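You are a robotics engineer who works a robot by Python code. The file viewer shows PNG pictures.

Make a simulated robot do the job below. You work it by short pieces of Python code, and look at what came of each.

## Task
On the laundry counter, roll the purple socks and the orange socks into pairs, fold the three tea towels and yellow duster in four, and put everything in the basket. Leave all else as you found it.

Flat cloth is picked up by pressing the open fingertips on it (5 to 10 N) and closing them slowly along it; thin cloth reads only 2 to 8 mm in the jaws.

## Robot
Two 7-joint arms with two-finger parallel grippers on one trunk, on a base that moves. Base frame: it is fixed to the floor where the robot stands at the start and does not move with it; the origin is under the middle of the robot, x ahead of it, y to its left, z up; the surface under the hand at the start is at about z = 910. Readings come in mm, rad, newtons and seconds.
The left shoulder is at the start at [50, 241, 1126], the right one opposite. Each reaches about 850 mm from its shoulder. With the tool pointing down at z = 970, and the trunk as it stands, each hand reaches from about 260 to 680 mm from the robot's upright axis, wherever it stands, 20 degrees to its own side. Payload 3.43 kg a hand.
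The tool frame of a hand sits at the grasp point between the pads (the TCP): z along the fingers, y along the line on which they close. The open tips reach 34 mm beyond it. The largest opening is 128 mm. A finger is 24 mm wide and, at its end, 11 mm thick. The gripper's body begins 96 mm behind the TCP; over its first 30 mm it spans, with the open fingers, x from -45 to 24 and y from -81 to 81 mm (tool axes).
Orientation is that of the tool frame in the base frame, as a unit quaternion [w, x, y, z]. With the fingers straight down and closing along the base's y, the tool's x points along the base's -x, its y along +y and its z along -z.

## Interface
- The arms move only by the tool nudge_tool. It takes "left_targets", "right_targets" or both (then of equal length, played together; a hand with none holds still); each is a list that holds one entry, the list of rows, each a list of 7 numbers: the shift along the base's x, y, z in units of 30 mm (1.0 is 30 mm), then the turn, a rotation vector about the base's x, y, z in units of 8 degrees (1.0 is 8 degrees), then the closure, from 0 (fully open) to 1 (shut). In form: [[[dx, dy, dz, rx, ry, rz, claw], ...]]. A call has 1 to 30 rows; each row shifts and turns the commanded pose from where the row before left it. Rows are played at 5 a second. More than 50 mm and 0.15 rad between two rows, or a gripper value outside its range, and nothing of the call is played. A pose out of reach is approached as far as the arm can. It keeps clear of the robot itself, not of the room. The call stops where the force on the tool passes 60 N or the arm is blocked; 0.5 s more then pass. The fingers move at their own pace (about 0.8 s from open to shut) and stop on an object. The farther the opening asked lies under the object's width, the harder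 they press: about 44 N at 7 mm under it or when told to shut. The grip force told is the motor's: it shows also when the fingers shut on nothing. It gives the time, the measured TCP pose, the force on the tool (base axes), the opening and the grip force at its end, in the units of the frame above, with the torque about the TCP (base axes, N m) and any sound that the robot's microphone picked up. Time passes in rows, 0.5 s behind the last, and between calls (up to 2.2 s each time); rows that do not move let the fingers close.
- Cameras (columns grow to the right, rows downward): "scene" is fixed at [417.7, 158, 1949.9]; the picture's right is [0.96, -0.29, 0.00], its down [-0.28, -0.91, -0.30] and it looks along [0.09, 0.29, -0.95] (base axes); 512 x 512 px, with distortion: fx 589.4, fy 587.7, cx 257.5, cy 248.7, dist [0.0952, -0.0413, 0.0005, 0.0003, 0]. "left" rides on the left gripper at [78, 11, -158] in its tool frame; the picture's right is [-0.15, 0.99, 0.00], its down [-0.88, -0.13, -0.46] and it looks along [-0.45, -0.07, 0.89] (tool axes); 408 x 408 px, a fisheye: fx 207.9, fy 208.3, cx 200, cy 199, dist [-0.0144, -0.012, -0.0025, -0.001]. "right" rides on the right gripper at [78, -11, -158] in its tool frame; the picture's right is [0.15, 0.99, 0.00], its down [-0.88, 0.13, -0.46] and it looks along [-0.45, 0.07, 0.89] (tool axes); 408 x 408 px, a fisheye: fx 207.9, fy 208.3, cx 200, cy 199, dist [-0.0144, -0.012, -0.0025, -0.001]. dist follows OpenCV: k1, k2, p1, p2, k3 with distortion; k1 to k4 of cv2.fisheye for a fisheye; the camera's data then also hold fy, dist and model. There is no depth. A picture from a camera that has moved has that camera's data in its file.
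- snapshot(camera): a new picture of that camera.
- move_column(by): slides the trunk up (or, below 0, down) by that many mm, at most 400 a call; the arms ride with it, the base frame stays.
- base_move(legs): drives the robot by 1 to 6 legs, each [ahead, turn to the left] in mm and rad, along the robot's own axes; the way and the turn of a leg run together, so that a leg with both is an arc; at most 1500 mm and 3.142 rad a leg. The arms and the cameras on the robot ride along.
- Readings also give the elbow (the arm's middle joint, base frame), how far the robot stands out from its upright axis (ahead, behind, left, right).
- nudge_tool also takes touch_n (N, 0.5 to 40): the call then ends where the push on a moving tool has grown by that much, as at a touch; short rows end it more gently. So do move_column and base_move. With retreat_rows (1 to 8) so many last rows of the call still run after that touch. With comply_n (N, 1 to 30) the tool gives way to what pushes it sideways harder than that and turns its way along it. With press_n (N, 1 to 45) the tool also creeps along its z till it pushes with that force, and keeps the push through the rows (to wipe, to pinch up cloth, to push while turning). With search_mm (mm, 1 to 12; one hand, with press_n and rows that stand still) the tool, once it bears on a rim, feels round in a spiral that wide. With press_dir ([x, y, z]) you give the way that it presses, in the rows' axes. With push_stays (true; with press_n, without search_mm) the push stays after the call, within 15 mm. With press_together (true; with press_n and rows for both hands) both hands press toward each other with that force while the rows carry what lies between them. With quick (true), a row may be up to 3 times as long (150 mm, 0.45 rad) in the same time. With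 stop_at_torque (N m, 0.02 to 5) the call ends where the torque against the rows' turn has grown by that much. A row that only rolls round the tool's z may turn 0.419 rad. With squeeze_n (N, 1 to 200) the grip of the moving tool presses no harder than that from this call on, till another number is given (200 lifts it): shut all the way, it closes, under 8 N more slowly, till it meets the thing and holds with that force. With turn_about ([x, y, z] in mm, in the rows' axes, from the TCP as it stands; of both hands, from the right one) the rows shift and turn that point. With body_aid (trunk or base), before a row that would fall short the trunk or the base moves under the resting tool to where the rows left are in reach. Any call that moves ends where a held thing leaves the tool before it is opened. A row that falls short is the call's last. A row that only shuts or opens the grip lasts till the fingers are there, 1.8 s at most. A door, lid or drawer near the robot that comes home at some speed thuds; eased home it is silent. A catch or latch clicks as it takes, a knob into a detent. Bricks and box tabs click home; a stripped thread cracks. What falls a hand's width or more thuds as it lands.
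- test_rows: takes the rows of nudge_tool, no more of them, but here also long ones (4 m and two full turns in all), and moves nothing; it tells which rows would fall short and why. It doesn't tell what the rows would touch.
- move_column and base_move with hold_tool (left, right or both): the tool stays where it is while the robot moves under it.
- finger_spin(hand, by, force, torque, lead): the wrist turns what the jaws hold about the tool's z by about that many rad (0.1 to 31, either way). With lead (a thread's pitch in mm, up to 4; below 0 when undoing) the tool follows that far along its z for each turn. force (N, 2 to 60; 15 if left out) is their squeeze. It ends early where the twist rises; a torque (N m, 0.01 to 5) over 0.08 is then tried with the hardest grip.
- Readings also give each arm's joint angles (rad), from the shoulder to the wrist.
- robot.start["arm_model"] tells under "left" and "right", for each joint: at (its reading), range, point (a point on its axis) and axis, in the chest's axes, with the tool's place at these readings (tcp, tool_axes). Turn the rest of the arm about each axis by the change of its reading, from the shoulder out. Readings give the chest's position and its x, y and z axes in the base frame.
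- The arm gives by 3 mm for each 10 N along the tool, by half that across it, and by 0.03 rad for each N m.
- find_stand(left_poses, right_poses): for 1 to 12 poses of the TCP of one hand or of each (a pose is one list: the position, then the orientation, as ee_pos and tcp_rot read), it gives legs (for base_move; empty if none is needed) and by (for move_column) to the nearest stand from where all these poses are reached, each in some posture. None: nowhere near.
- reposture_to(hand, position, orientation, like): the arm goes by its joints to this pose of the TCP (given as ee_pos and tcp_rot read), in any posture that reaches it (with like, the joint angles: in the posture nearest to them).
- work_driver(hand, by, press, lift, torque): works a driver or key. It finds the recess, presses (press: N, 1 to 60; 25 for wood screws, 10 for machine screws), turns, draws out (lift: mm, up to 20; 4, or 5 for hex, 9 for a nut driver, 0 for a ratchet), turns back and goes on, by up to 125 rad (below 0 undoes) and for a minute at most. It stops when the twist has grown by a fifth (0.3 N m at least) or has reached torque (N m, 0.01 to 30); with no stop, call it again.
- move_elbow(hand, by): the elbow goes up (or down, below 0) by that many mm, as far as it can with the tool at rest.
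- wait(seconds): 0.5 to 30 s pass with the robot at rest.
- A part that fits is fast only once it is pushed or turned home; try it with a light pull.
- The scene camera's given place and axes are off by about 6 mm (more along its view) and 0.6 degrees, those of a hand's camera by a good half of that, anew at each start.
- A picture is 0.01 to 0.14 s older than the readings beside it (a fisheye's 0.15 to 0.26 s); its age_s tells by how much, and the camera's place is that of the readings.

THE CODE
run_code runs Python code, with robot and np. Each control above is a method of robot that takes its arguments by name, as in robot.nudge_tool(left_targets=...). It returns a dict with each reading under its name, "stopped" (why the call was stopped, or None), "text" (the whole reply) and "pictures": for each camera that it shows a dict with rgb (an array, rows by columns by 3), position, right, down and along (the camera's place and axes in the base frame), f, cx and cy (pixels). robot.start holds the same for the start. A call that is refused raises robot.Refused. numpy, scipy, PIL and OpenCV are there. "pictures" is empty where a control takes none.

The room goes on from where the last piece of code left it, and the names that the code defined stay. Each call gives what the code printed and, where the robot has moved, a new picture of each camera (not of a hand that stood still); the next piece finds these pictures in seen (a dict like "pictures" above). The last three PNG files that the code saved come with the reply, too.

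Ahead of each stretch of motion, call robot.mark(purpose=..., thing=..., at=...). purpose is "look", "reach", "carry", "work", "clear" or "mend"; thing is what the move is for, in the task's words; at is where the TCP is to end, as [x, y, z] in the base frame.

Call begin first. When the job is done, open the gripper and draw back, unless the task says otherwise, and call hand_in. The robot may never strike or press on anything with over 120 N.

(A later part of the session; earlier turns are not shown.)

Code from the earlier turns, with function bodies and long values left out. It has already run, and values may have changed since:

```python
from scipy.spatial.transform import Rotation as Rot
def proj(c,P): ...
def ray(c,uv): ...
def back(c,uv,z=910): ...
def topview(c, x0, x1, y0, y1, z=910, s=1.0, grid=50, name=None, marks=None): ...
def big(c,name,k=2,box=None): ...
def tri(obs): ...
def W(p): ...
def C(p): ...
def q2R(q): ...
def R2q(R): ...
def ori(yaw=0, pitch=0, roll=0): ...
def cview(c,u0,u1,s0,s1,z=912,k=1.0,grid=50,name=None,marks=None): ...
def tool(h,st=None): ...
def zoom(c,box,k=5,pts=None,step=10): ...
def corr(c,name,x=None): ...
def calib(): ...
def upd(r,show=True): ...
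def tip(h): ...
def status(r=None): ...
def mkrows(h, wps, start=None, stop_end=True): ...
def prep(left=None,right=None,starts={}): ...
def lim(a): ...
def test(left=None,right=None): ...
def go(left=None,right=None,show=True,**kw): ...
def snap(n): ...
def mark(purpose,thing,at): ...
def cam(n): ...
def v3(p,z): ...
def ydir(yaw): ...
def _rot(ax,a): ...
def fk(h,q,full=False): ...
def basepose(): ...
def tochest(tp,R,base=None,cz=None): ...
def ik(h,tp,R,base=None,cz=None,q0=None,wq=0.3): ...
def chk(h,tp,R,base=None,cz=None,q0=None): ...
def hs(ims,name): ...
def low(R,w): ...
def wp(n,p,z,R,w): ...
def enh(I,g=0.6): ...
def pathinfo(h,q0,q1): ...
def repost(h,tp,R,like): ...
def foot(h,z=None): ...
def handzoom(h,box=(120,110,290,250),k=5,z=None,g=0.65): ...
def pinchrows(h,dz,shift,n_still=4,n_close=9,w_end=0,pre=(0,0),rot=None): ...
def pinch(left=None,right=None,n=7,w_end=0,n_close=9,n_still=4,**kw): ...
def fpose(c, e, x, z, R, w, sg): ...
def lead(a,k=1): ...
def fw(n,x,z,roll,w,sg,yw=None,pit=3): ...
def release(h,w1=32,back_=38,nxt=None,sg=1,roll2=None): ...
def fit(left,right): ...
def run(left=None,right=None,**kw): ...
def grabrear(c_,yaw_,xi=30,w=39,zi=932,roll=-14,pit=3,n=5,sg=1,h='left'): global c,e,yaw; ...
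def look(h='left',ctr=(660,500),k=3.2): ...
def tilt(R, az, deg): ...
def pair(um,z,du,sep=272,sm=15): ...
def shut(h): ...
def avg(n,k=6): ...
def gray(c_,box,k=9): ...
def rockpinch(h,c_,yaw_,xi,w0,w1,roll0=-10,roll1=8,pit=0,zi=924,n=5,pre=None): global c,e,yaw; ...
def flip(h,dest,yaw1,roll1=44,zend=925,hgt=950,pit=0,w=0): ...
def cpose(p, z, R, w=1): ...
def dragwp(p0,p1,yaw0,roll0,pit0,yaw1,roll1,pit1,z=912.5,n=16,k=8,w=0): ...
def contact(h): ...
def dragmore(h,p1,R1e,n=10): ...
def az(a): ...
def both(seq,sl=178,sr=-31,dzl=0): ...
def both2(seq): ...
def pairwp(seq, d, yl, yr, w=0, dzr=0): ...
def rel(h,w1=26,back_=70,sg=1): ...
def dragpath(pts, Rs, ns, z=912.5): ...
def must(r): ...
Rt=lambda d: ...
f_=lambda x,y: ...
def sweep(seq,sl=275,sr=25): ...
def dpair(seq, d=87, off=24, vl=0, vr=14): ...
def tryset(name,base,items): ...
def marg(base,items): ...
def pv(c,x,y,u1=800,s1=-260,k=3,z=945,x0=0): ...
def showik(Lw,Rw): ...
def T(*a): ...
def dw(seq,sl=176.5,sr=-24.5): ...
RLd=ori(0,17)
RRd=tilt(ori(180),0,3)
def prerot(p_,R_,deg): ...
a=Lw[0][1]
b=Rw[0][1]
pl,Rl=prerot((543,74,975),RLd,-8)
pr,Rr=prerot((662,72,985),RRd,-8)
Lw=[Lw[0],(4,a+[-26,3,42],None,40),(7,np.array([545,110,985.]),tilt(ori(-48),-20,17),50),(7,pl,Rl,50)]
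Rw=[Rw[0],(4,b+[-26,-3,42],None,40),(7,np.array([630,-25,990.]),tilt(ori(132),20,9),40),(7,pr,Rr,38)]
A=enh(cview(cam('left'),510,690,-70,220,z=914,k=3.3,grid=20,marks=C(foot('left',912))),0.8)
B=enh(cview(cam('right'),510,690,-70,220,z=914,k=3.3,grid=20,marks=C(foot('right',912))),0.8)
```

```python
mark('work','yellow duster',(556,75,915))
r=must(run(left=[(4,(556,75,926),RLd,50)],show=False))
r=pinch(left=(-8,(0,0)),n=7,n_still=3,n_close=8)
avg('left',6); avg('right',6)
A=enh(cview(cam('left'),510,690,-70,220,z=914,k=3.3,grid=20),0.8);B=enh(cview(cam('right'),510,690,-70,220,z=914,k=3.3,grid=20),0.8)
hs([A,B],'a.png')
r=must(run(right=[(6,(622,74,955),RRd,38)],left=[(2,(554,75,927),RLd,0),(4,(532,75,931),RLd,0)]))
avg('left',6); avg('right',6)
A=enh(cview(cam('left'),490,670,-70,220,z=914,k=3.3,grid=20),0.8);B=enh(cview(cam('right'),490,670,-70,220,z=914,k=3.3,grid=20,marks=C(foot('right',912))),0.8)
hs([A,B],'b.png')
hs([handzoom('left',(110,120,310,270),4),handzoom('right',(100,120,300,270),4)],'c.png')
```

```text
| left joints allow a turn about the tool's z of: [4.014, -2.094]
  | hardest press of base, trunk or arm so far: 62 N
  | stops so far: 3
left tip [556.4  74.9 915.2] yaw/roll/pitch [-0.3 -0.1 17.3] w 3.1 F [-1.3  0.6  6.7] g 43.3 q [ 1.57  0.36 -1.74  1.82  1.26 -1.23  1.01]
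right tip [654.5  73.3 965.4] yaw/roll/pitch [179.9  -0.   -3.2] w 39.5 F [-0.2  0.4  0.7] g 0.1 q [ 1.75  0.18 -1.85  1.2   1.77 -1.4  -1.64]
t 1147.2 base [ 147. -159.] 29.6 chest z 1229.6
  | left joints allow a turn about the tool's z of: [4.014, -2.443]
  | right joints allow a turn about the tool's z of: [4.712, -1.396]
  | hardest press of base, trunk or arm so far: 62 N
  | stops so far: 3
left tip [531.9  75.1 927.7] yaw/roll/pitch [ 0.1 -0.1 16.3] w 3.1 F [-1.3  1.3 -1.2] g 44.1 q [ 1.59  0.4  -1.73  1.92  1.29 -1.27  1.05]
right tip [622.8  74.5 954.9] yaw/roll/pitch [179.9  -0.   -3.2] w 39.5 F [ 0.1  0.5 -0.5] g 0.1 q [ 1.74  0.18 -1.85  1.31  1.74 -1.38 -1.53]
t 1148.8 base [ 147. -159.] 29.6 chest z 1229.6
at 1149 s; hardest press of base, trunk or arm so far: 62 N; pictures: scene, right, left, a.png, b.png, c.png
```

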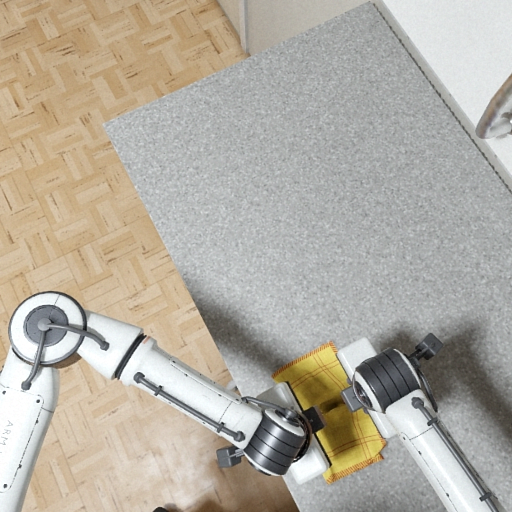

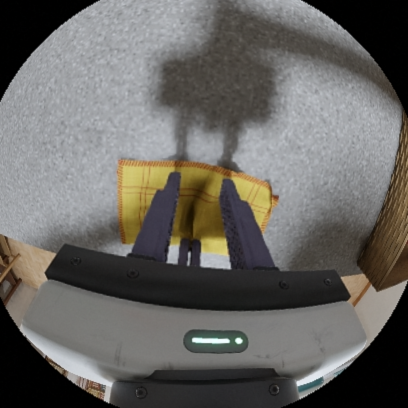

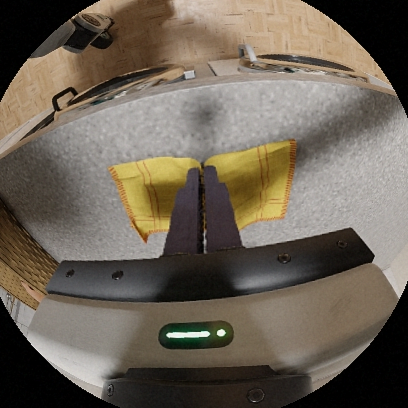

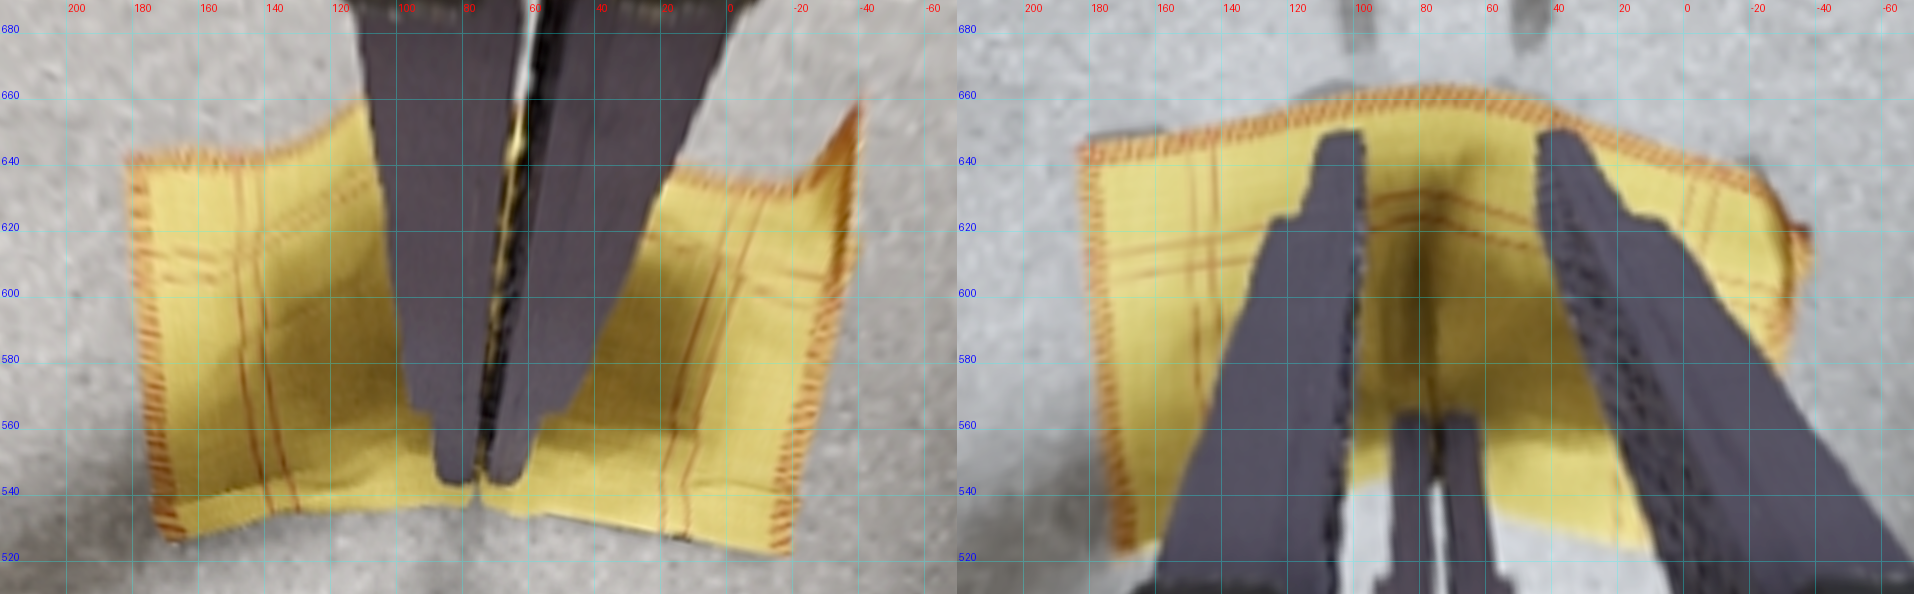

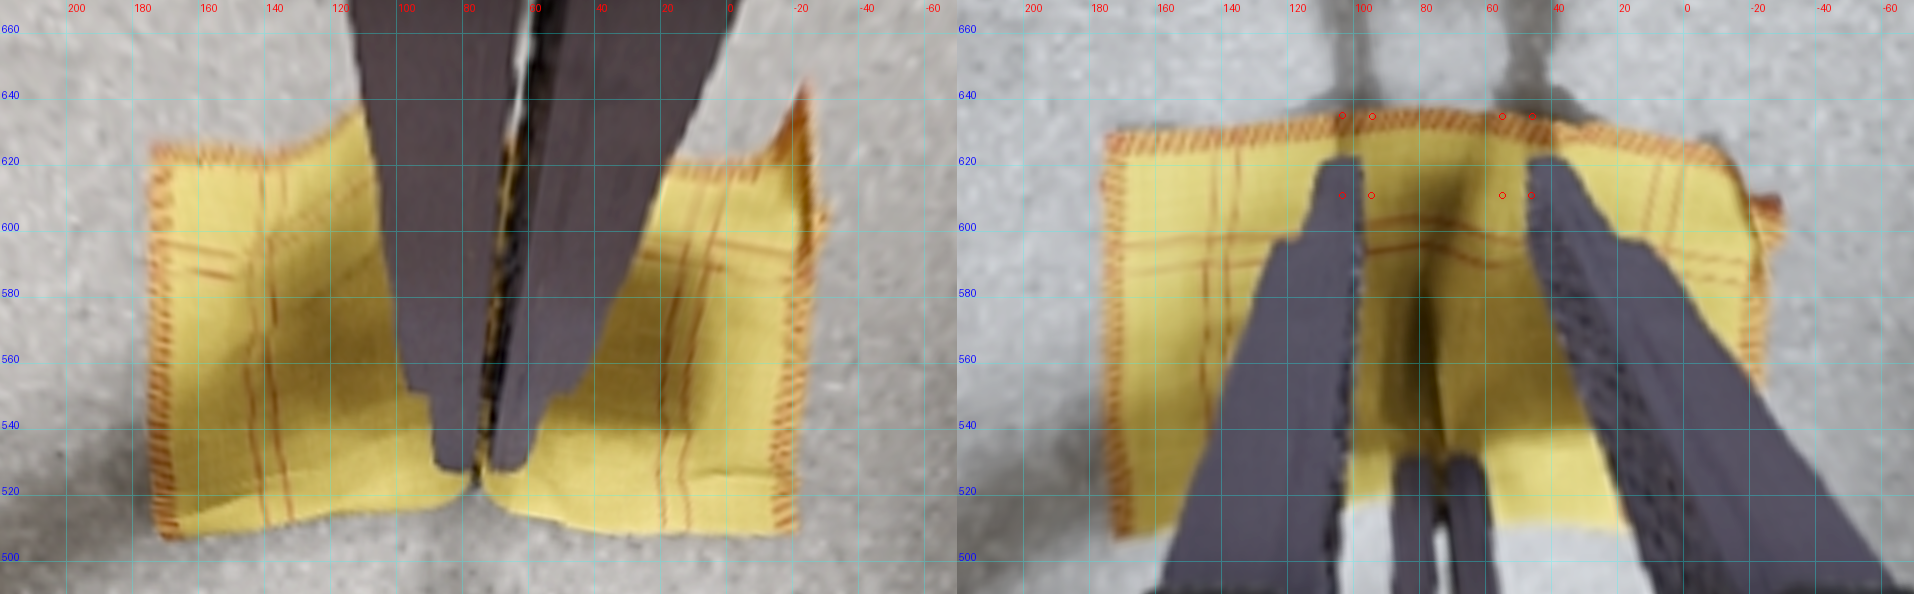

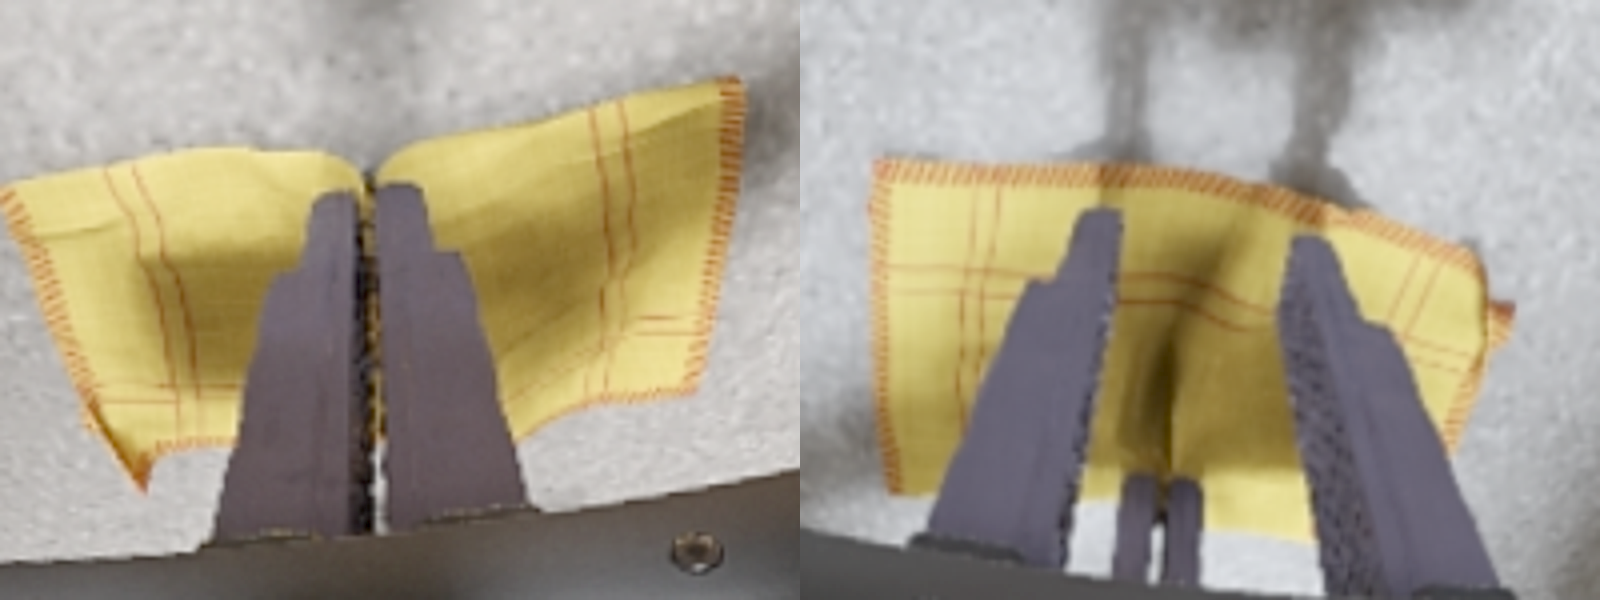

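```python
mark('work','yellow duster',(616,73,914))
r=must(run(right=[(5,(616,73,922),RRd,38)],show=False))
r=pinch(right=(-6,(0,0)),n=5,n_still=3,n_close=6)
avg('left',6); avg('right',6)
A=enh(cview(cam('left'),490,670,-70,220,z=914,k=3.3,grid=20),0.8);B=enh(cview(cam('right'),490,670,-70,220,z=914,k=3.3,grid=20),0.8)
hs([A,B],'b.png')
hs([handzoom('left',(110,120,310,270),4),handzoom('right',(100,120,300,270),4)],'c.png')
```

```text
| right joints allow a turn about the tool's z of: [4.538, -1.396]
  | hardest press of base, trunk or arm so far: 62 N
  | stops so far: 3
left tip [531.4  74.8 927.9] yaw/roll/pitch [ 0.1 -0.1 16.3] w 3.1 F [-1.3  1.3 -1.3] g 43.4 q [ 1.59  0.4  -1.73  1.92  1.29 -1.27  1.05]
right tip [614.9  73.3 912.7] yaw/roll/pitch [-1.799e+02 -1.000e-01 -2.500e+00] w 7.0 F [-2.1  1.4  5.1] g 14.0 q [ 1.68  0.18 -1.89  1.32  1.71 -1.31 -1.51]
t 1158.8 base [ 147. -159.] 29.6 chest z 1229.9
at 1159 s; hardest press of base, trunk or arm so far: 62 N; pictures: scene, right, b.png, c.png
```

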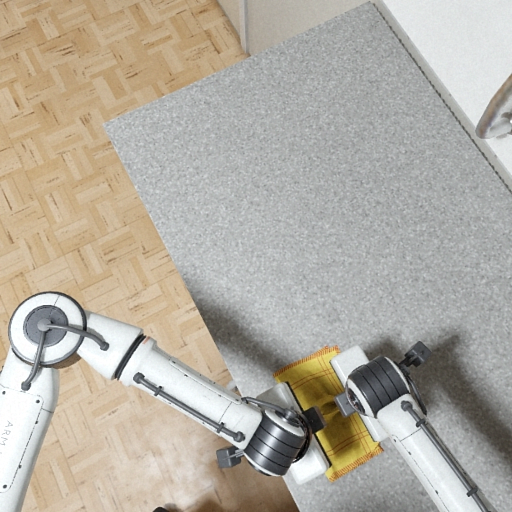

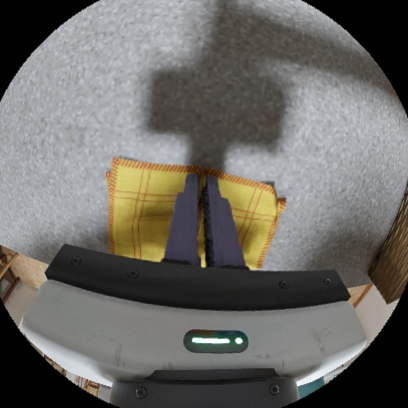

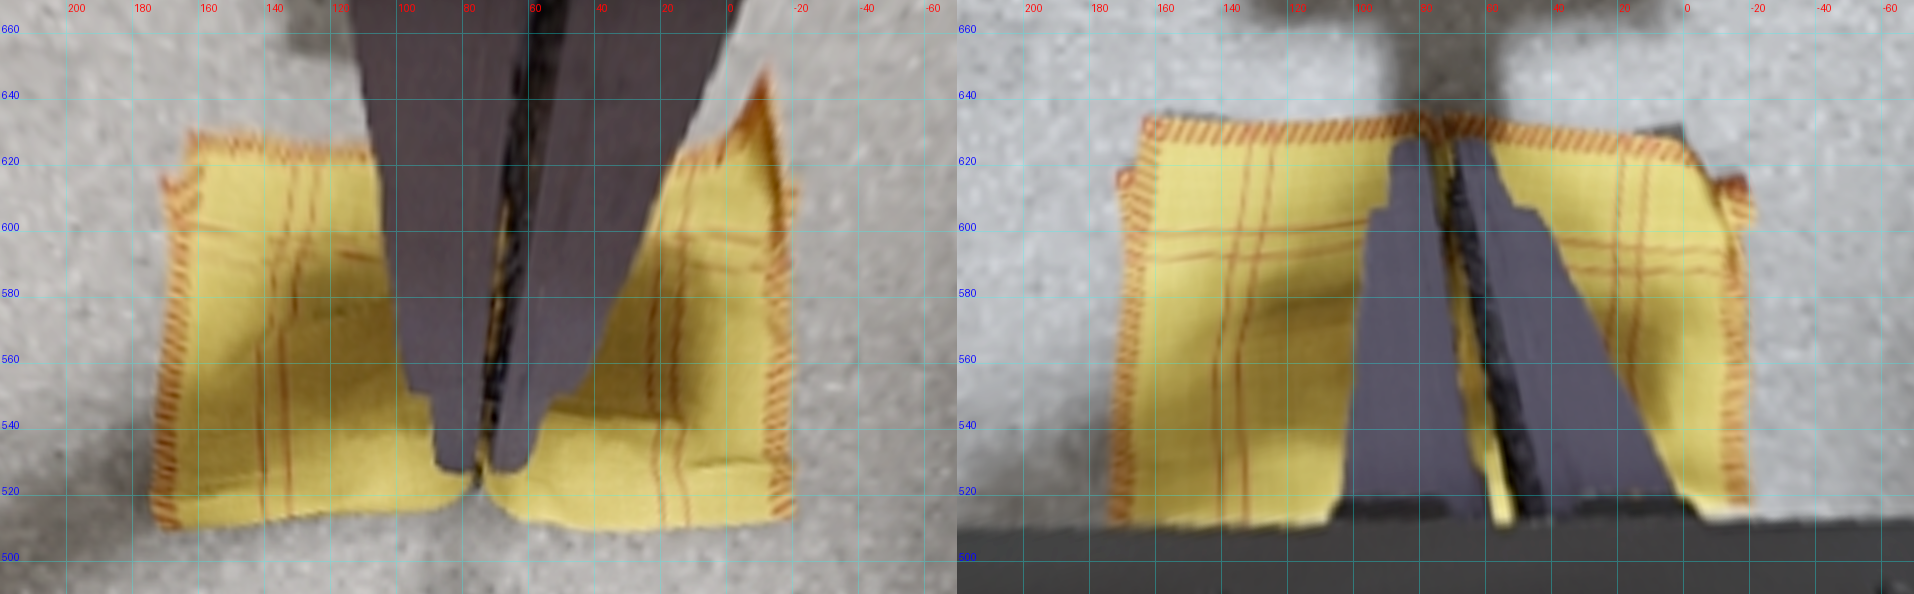

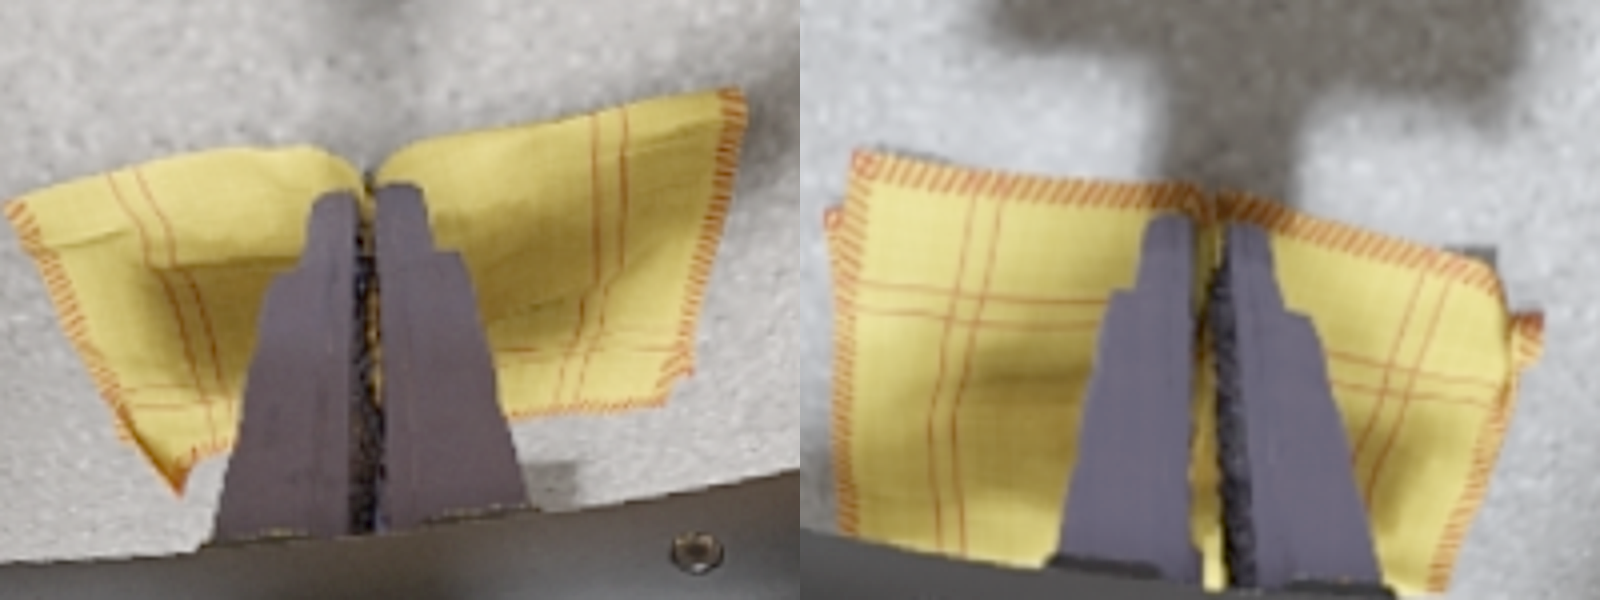

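```python
def vpair(seq,d=82,pl=15,pr=-1):
    Lw=[];Rw=[]
    for n,u,s,z,a,la,lt in seq:
        c_=np.array([u,s]); Lw.append((n,v3(c_+d/2*az(a),z),tilt(ori(a-180,pl),la,lt),0)); Rw.append((n,v3(c_-d/2*az(a),z),tilt(ori(a,pr),la,lt),0))
    return Lw,Rw
Lw,Rw=vpair([(4,573,74,945,179,0,0),(7,578,78,1035,175,0,0)])
showik(Lw,Rw)
mark('work','yellow duster',Lw[-1][1])
r=must(run(left=Lw,right=Rw))
robot.wait(seconds=0.6)
avg('left',4); avg('right',4); avg('scene',4)
hs([handzoom('left',(130,110,270,230),6,g=.85),handzoom('right',(130,110,270,230),6,g=.85)],'c.png')
```

```text
[532.  75. 945.] q2 0.40 q4 1.89 e 0.0 | [614.  73. 945.] q2 0.17 q4 1.28 e 0.0
[ 537.   82. 1035.] q2 0.42 q4 1.84 e 0.0 | [ 619.   74. 1035.] q2 0.16 q4 1.22 e 0.0
  | left joints allow a turn about the tool's z of: [2.967, -2.094]
  | right joints allow a turn about the tool's z of: [4.887, -1.396]
  | hardest press of base, trunk or arm so far: 62 N
  | stops so far: 3
left tip [ 537.1   81.7 1035. ] yaw/roll/pitch [-4.8 -0.  15.4] w 3.1 F [-1.6  0.  -1.8] g 44.1 q [ 1.75  0.42 -1.56  1.86  1.55 -1.43  0.85]
right tip [ 618.8   73.7 1032.6] yaw/roll/pitch [175.3   0.2  -1.3] w 6.5 F [ 0.5  0.4 -1.4] g 12.0 q [ 1.86  0.18 -1.78  1.26  1.86 -1.52 -1.5 ]
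t 1161.4 base [ 147. -159.] 29.6 chest z 1229.4
at 1162 s; hardest press of base, trunk or arm so far: 62 N; pictures: scene, right, left, c.png
```

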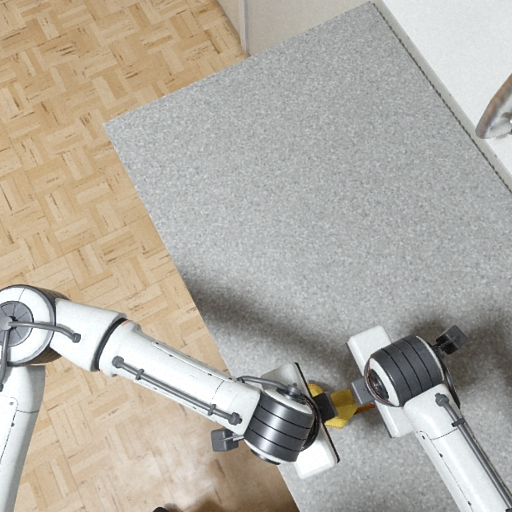

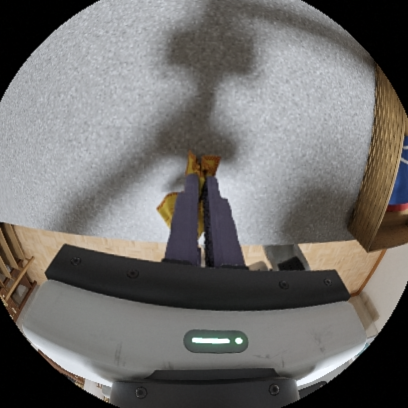

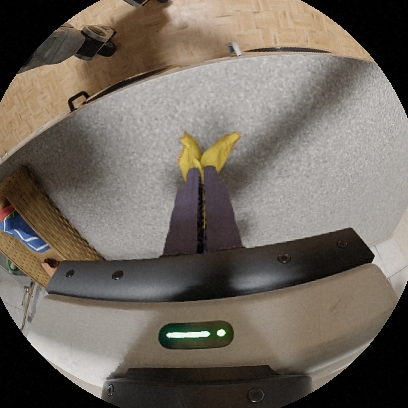

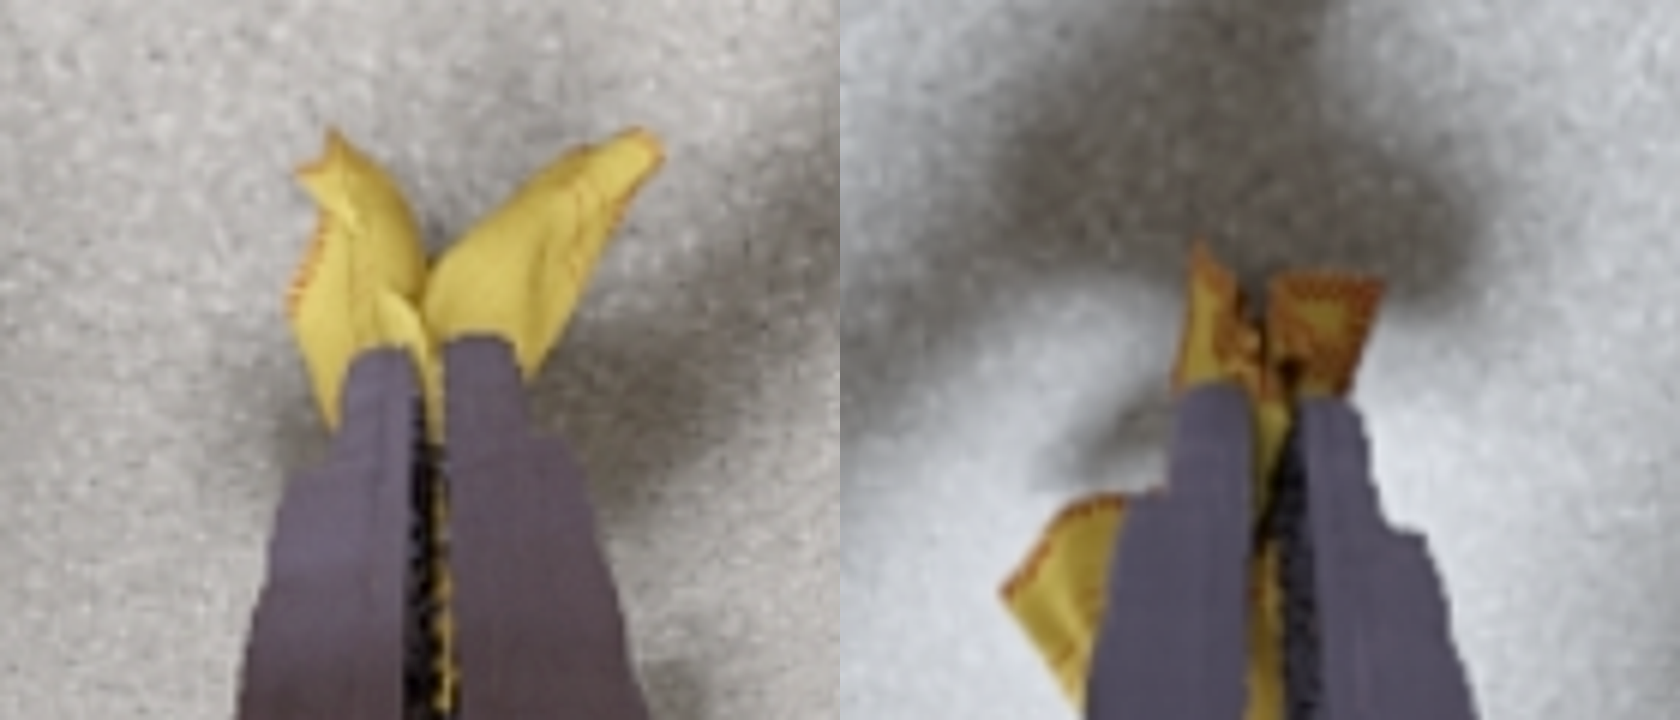

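```python
avg('left',8); avg('right',8); avg('scene',8)
cl,cr,cs=cam('left'),cam('right'),cam('scene')
print(T((cl,(239.5,132.5)),(cr,(157,208.5))),tip('left'))
for uv in [(185.5,131),(179,138.5),(177,160)]:
    print('L',uv,[np.round(C(back(cl,uv,z))[0]) for z in (975,950,935)])
for uv in [(190,149),(220.5,156),(201.5,156)]:
    print('R',uv,[np.round(C(back(cr,uv,z))[0]) for z in (975,950,935)])
hs([handzoom('left',(165,120,255,190),10,g=.85),handzoom('right',(150,140,235,235),10,g=.7)],'c.png')
enh(zoom(cs,(295,365,395,440),10,step=1000),0.7).save('b.png')
```

```text
(array([542.1, 135. , 943.4]), array([0.2, 0.2])) [ 537.13849926   81.6719926  1035.02309122]
L (185.5, 131) [array([510.,  71., 975.]), array([521.,  67., 950.]), array([527.,  65., 935.])]
L (179, 138.5) [array([518.,  61., 975.]), array([529.,  56., 950.]), array([536.,  54., 935.])]
L (177, 160) [array([545.,  50., 975.]), array([560.,  45., 950.]), array([568.,  41., 935.])]
R (190, 149) [array([644.,  87., 975.]), array([638.,  88., 950.]), array([635.,  88., 935.])]
R (220.5, 156) [array([637.,  50., 975.]), array([631.,  47., 950.]), array([628.,  45., 935.])]
R (201.5, 156) [array([636.,  73., 975.]), array([629.,  72., 950.]), array([626.,  72., 935.])]
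at 1162 s; hardest press of base, trunk or arm so far: 62 N; pictures: c.png, b.png
```

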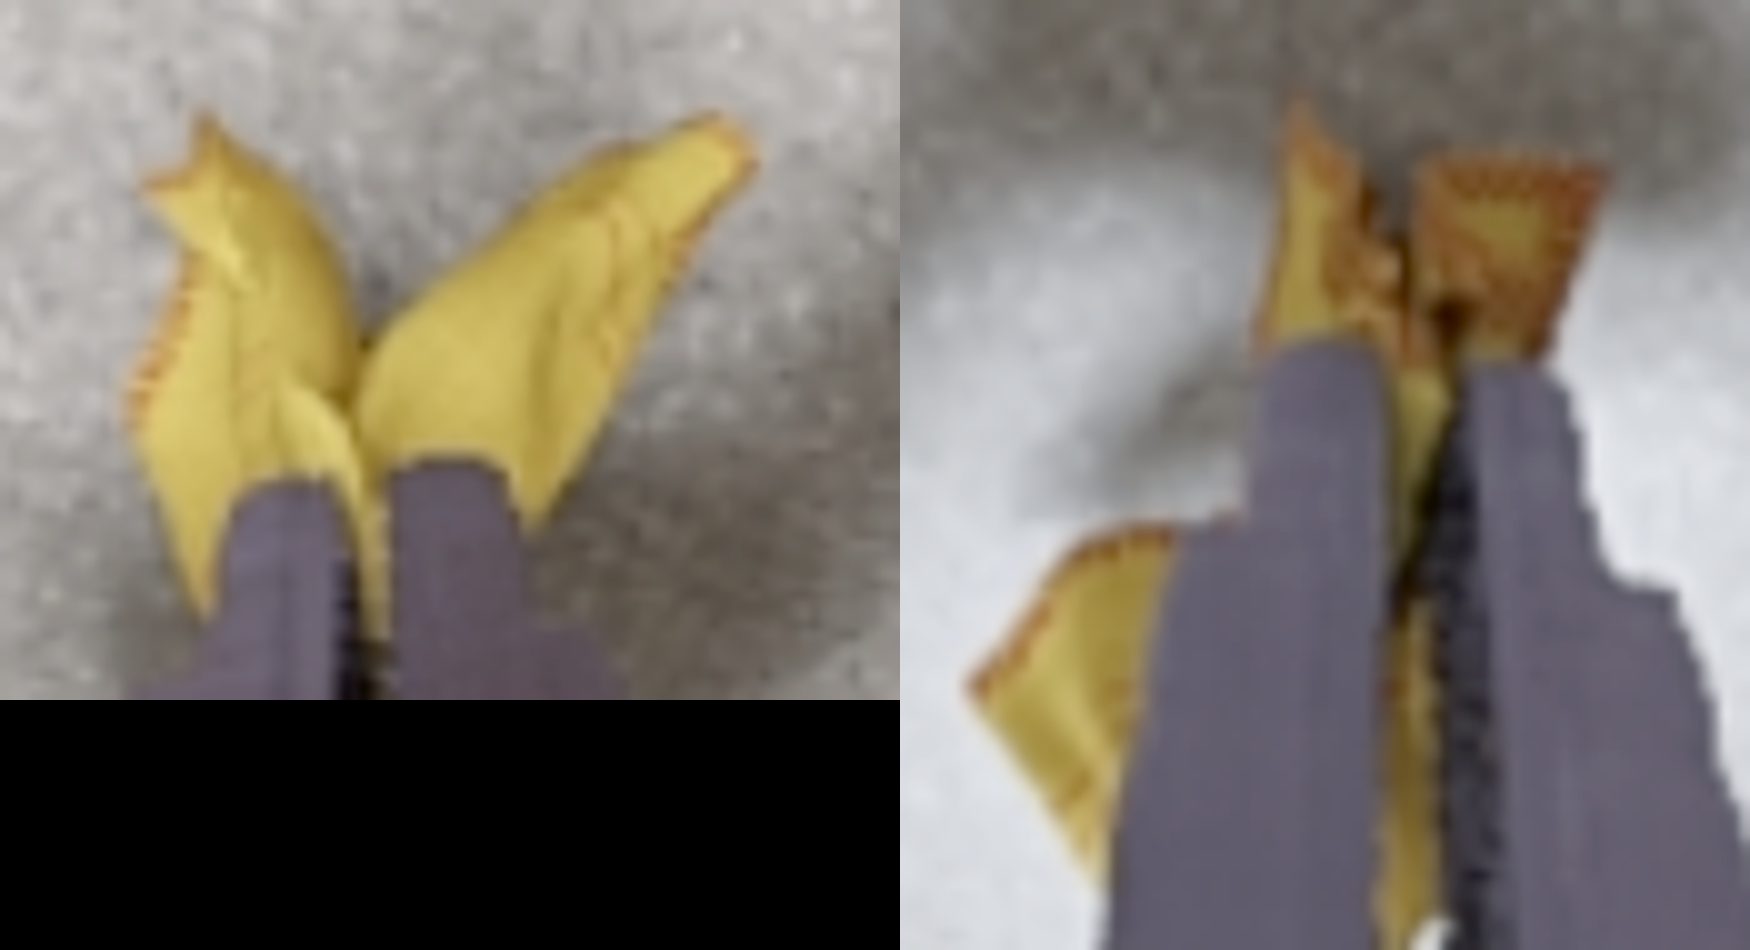

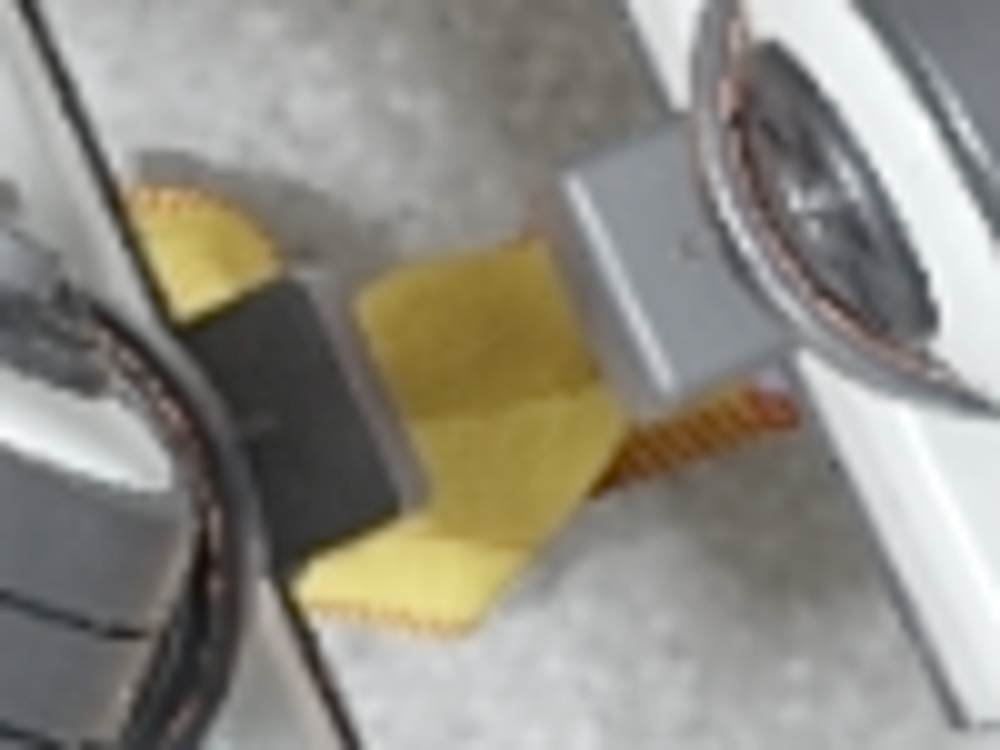

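```python
S=-442
seq=[(6,720,S+8,1105,90,-5,17),(4,762,S,1045,90,0,21),(2,757,S,1022,90,0,21),(2,735,S,1017,90,0,22),(2,708,S,1007,90,0,23),(2,682,S,991,90,0,24),(2,659,S,971,90,0,25),(2,641,S,958,90,0,26),(3,622,S,952,90,0,26)]
LwB,RwB=vpair(seq)
for hd in (-24,-28):
    print(hd,[ (round(float(ik('left',a[1],a[2],base=(150,-157,hd))[0][1]),2),round(float(ik('right',b[1],b[2],base=(150,-157,hd))[0][1]),2),round(float(ik('right',b[1],b[2],base=(150,-157,hd))[0][3]),2)) for a,b in zip(LwB,RwB)])
Lw,Rw=vpair([(8,600,100,1130,148,30,10)])
showik(Lw,Rw)
mark('carry','yellow duster',(622,S+41,952))
r=must(run(left=Lw,right=Rw,show=False))
r=must(upd(robot.base_move(legs=[[0,float(np.radians(-27-basepose()[2]))]])))
robot.wait(seconds=0.6)
avg('left',4); avg('right',4)
hs([handzoom('left',(130,110,270,230),6,g=.85),handzoom('right',(130,110,270,240),6,g=.85)],'c.png')
```

```text
-24 [(0.25, 0.16, 0.93), (0.2, 0.11, 0.8), (0.21, 0.14, 0.87), (0.23, 0.25, 1.08), (0.23, 0.35, 1.29), (0.23, 0.45, 1.46), (0.21, 0.52, 1.6), (0.19, 0.58, 1.7), (0.17, 0.63, 1.78)]
-28 [(0.36, 0.02, 0.77), (0.32, -0.04, 0.6), (0.33, -0.0, 0.7), (0.34, 0.12, 0.95), (0.34, 0.24, 1.18), (0.33, 0.33, 1.37), (0.3, 0.41, 1.51), (0.28, 0.48, 1.61), (0.26, 0.53, 1.7)]
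[ 565.  122. 1130.] q2 0.50 q4 1.72 e 0.0 | [ 635.   78. 1130.] q2 0.19 q4 1.26 e 0.0
  | hardest press of base, trunk or arm so far: 62 N
  | stops so far: 3
left tip [ 615.5 -338.4 1129.1] yaw/roll/pitch [-87.2   9.   19.6] w 3.1 F [-0.4  1.8 -1.6] g 43.9 q [ 1.85  0.5  -1.44  1.73  1.65 -1.48  0.17]
right tip [ 619.1 -420.2 1129.5] yaw/roll/pitch [92.6 -8.8 -5.4] w 4.7 F [-0.1 -1.  -0.8] g 5.1 q [ 2.04  0.21 -1.74  1.28  1.87 -1.56 -1.  ]
t 1167.5 base [ 150. -157.] -25.5 chest z 1229.3
at 1168 s; hardest press of base, trunk or arm so far: 62 N; pictures: scene, right, left, c.png
```

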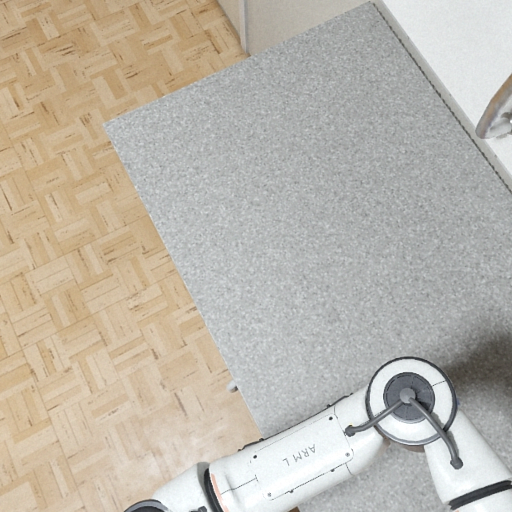

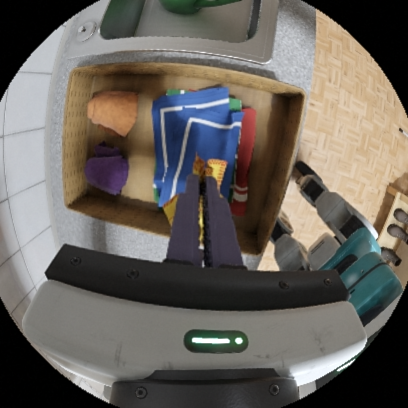

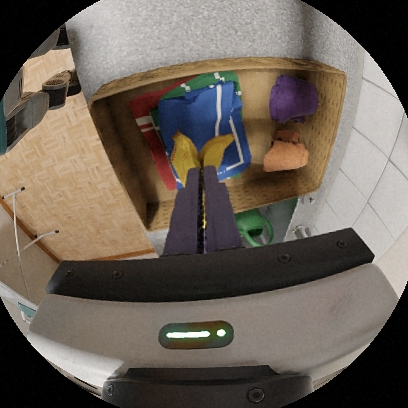

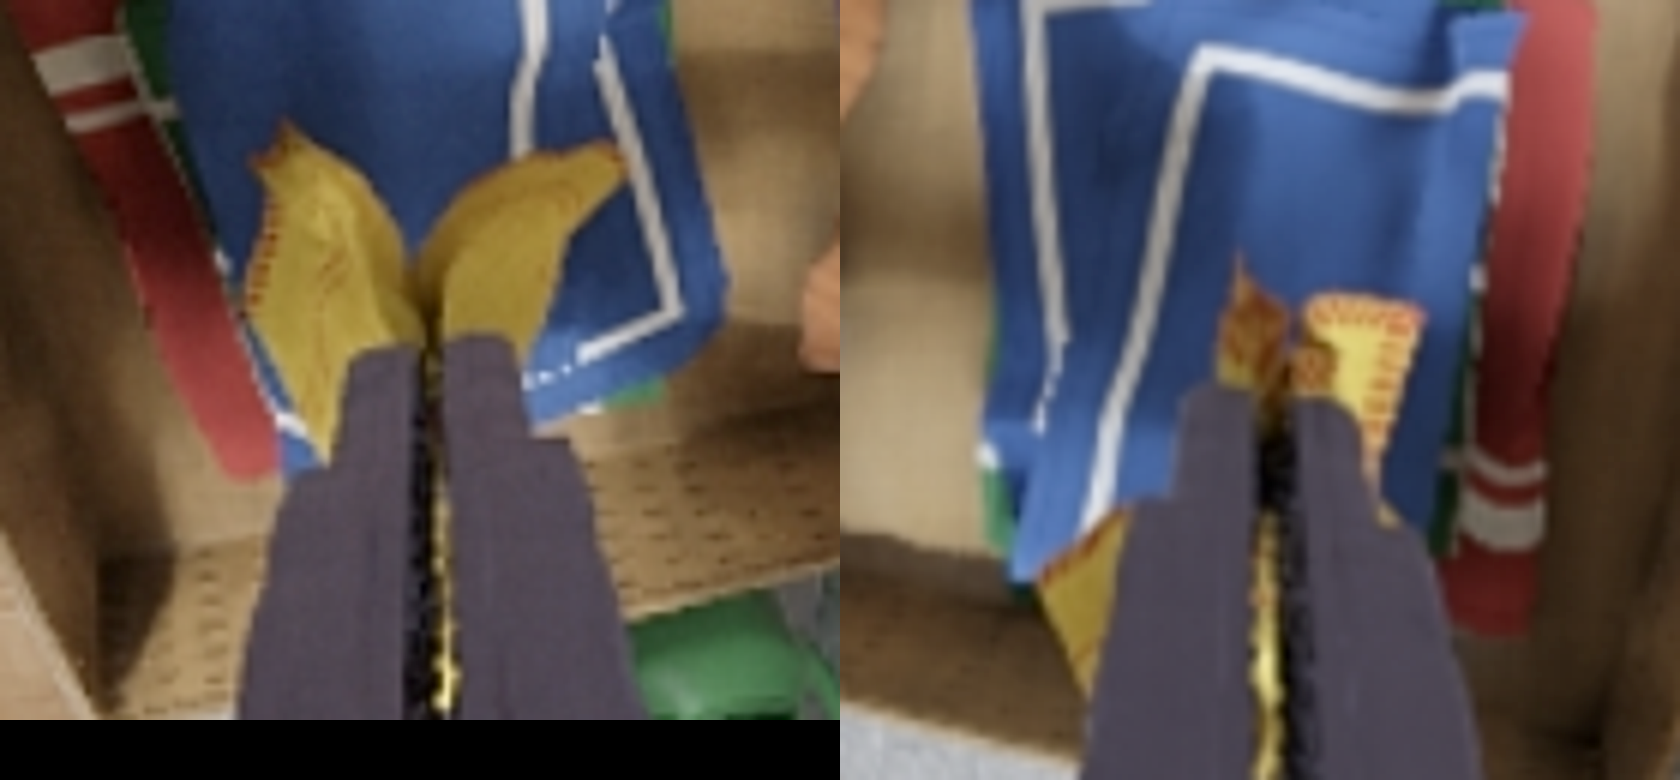

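```python
S=-437
seq=[(6,715,S+12,1105,90,-5,17),(4,760,S,1045,90,0,22),(2,756,S,1022,90,0,22),(2,735,S,1017,90,0,22),(2,708,S,1007,90,0,23),(2,682,S,991,90,0,24),(2,659,S,971,90,0,25),(2,641,S,958,90,0,26),(3,622,S,952,90,0,26)]
Lw,Rw=vpair(seq)
mark('work','yellow duster',Lw[-1][1])
r=must(run(left=Lw,right=Rw))
avg('left',6); avg('right',6)
hs([enh(cview(cam('left'),570,780,-520,-330,z=945,k=4.5,grid=20),.7),enh(cview(cam('right'),570,780,-560,-370,z=945,k=4.5,grid=20),.7)],'a.png')
hs([handzoom('left',(150,110,310,260),6,g=.75),handzoom('right',(90,110,250,270),6,g=.75)],'c.png')
```

```text
| left joints allow a turn about the tool's z of: [2.967, -2.967]
  | right joints allow a turn about the tool's z of: [3.84, -2.269]
  | hardest press of base, trunk or arm so far: 62 N
  | stops so far: 3
left tip [ 622.1 -395.8  952.5] yaw/roll/pitch [-89.9  26.1  15. ] w 3.1 F [1.9 0.2 1.3] g 44.3 q [ 1.62  0.23 -1.76  1.74  1.06 -1.33  0.43]
right tip [ 622.3 -477.3  952.2] yaw/roll/pitch [ 90.1 -25.7  -0.9] w 4.7 F [ 1.1 -0.8 -0.8] g 4.7 q [ 1.78  0.55 -1.95  1.75  1.35 -0.96 -0.71]
t 1173.4 base [ 150. -157.] -25.5 chest z 1229.5
at 1174 s; hardest press of base, trunk or arm so far: 62 N; pictures: scene, right, left, a.png, c.png
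```

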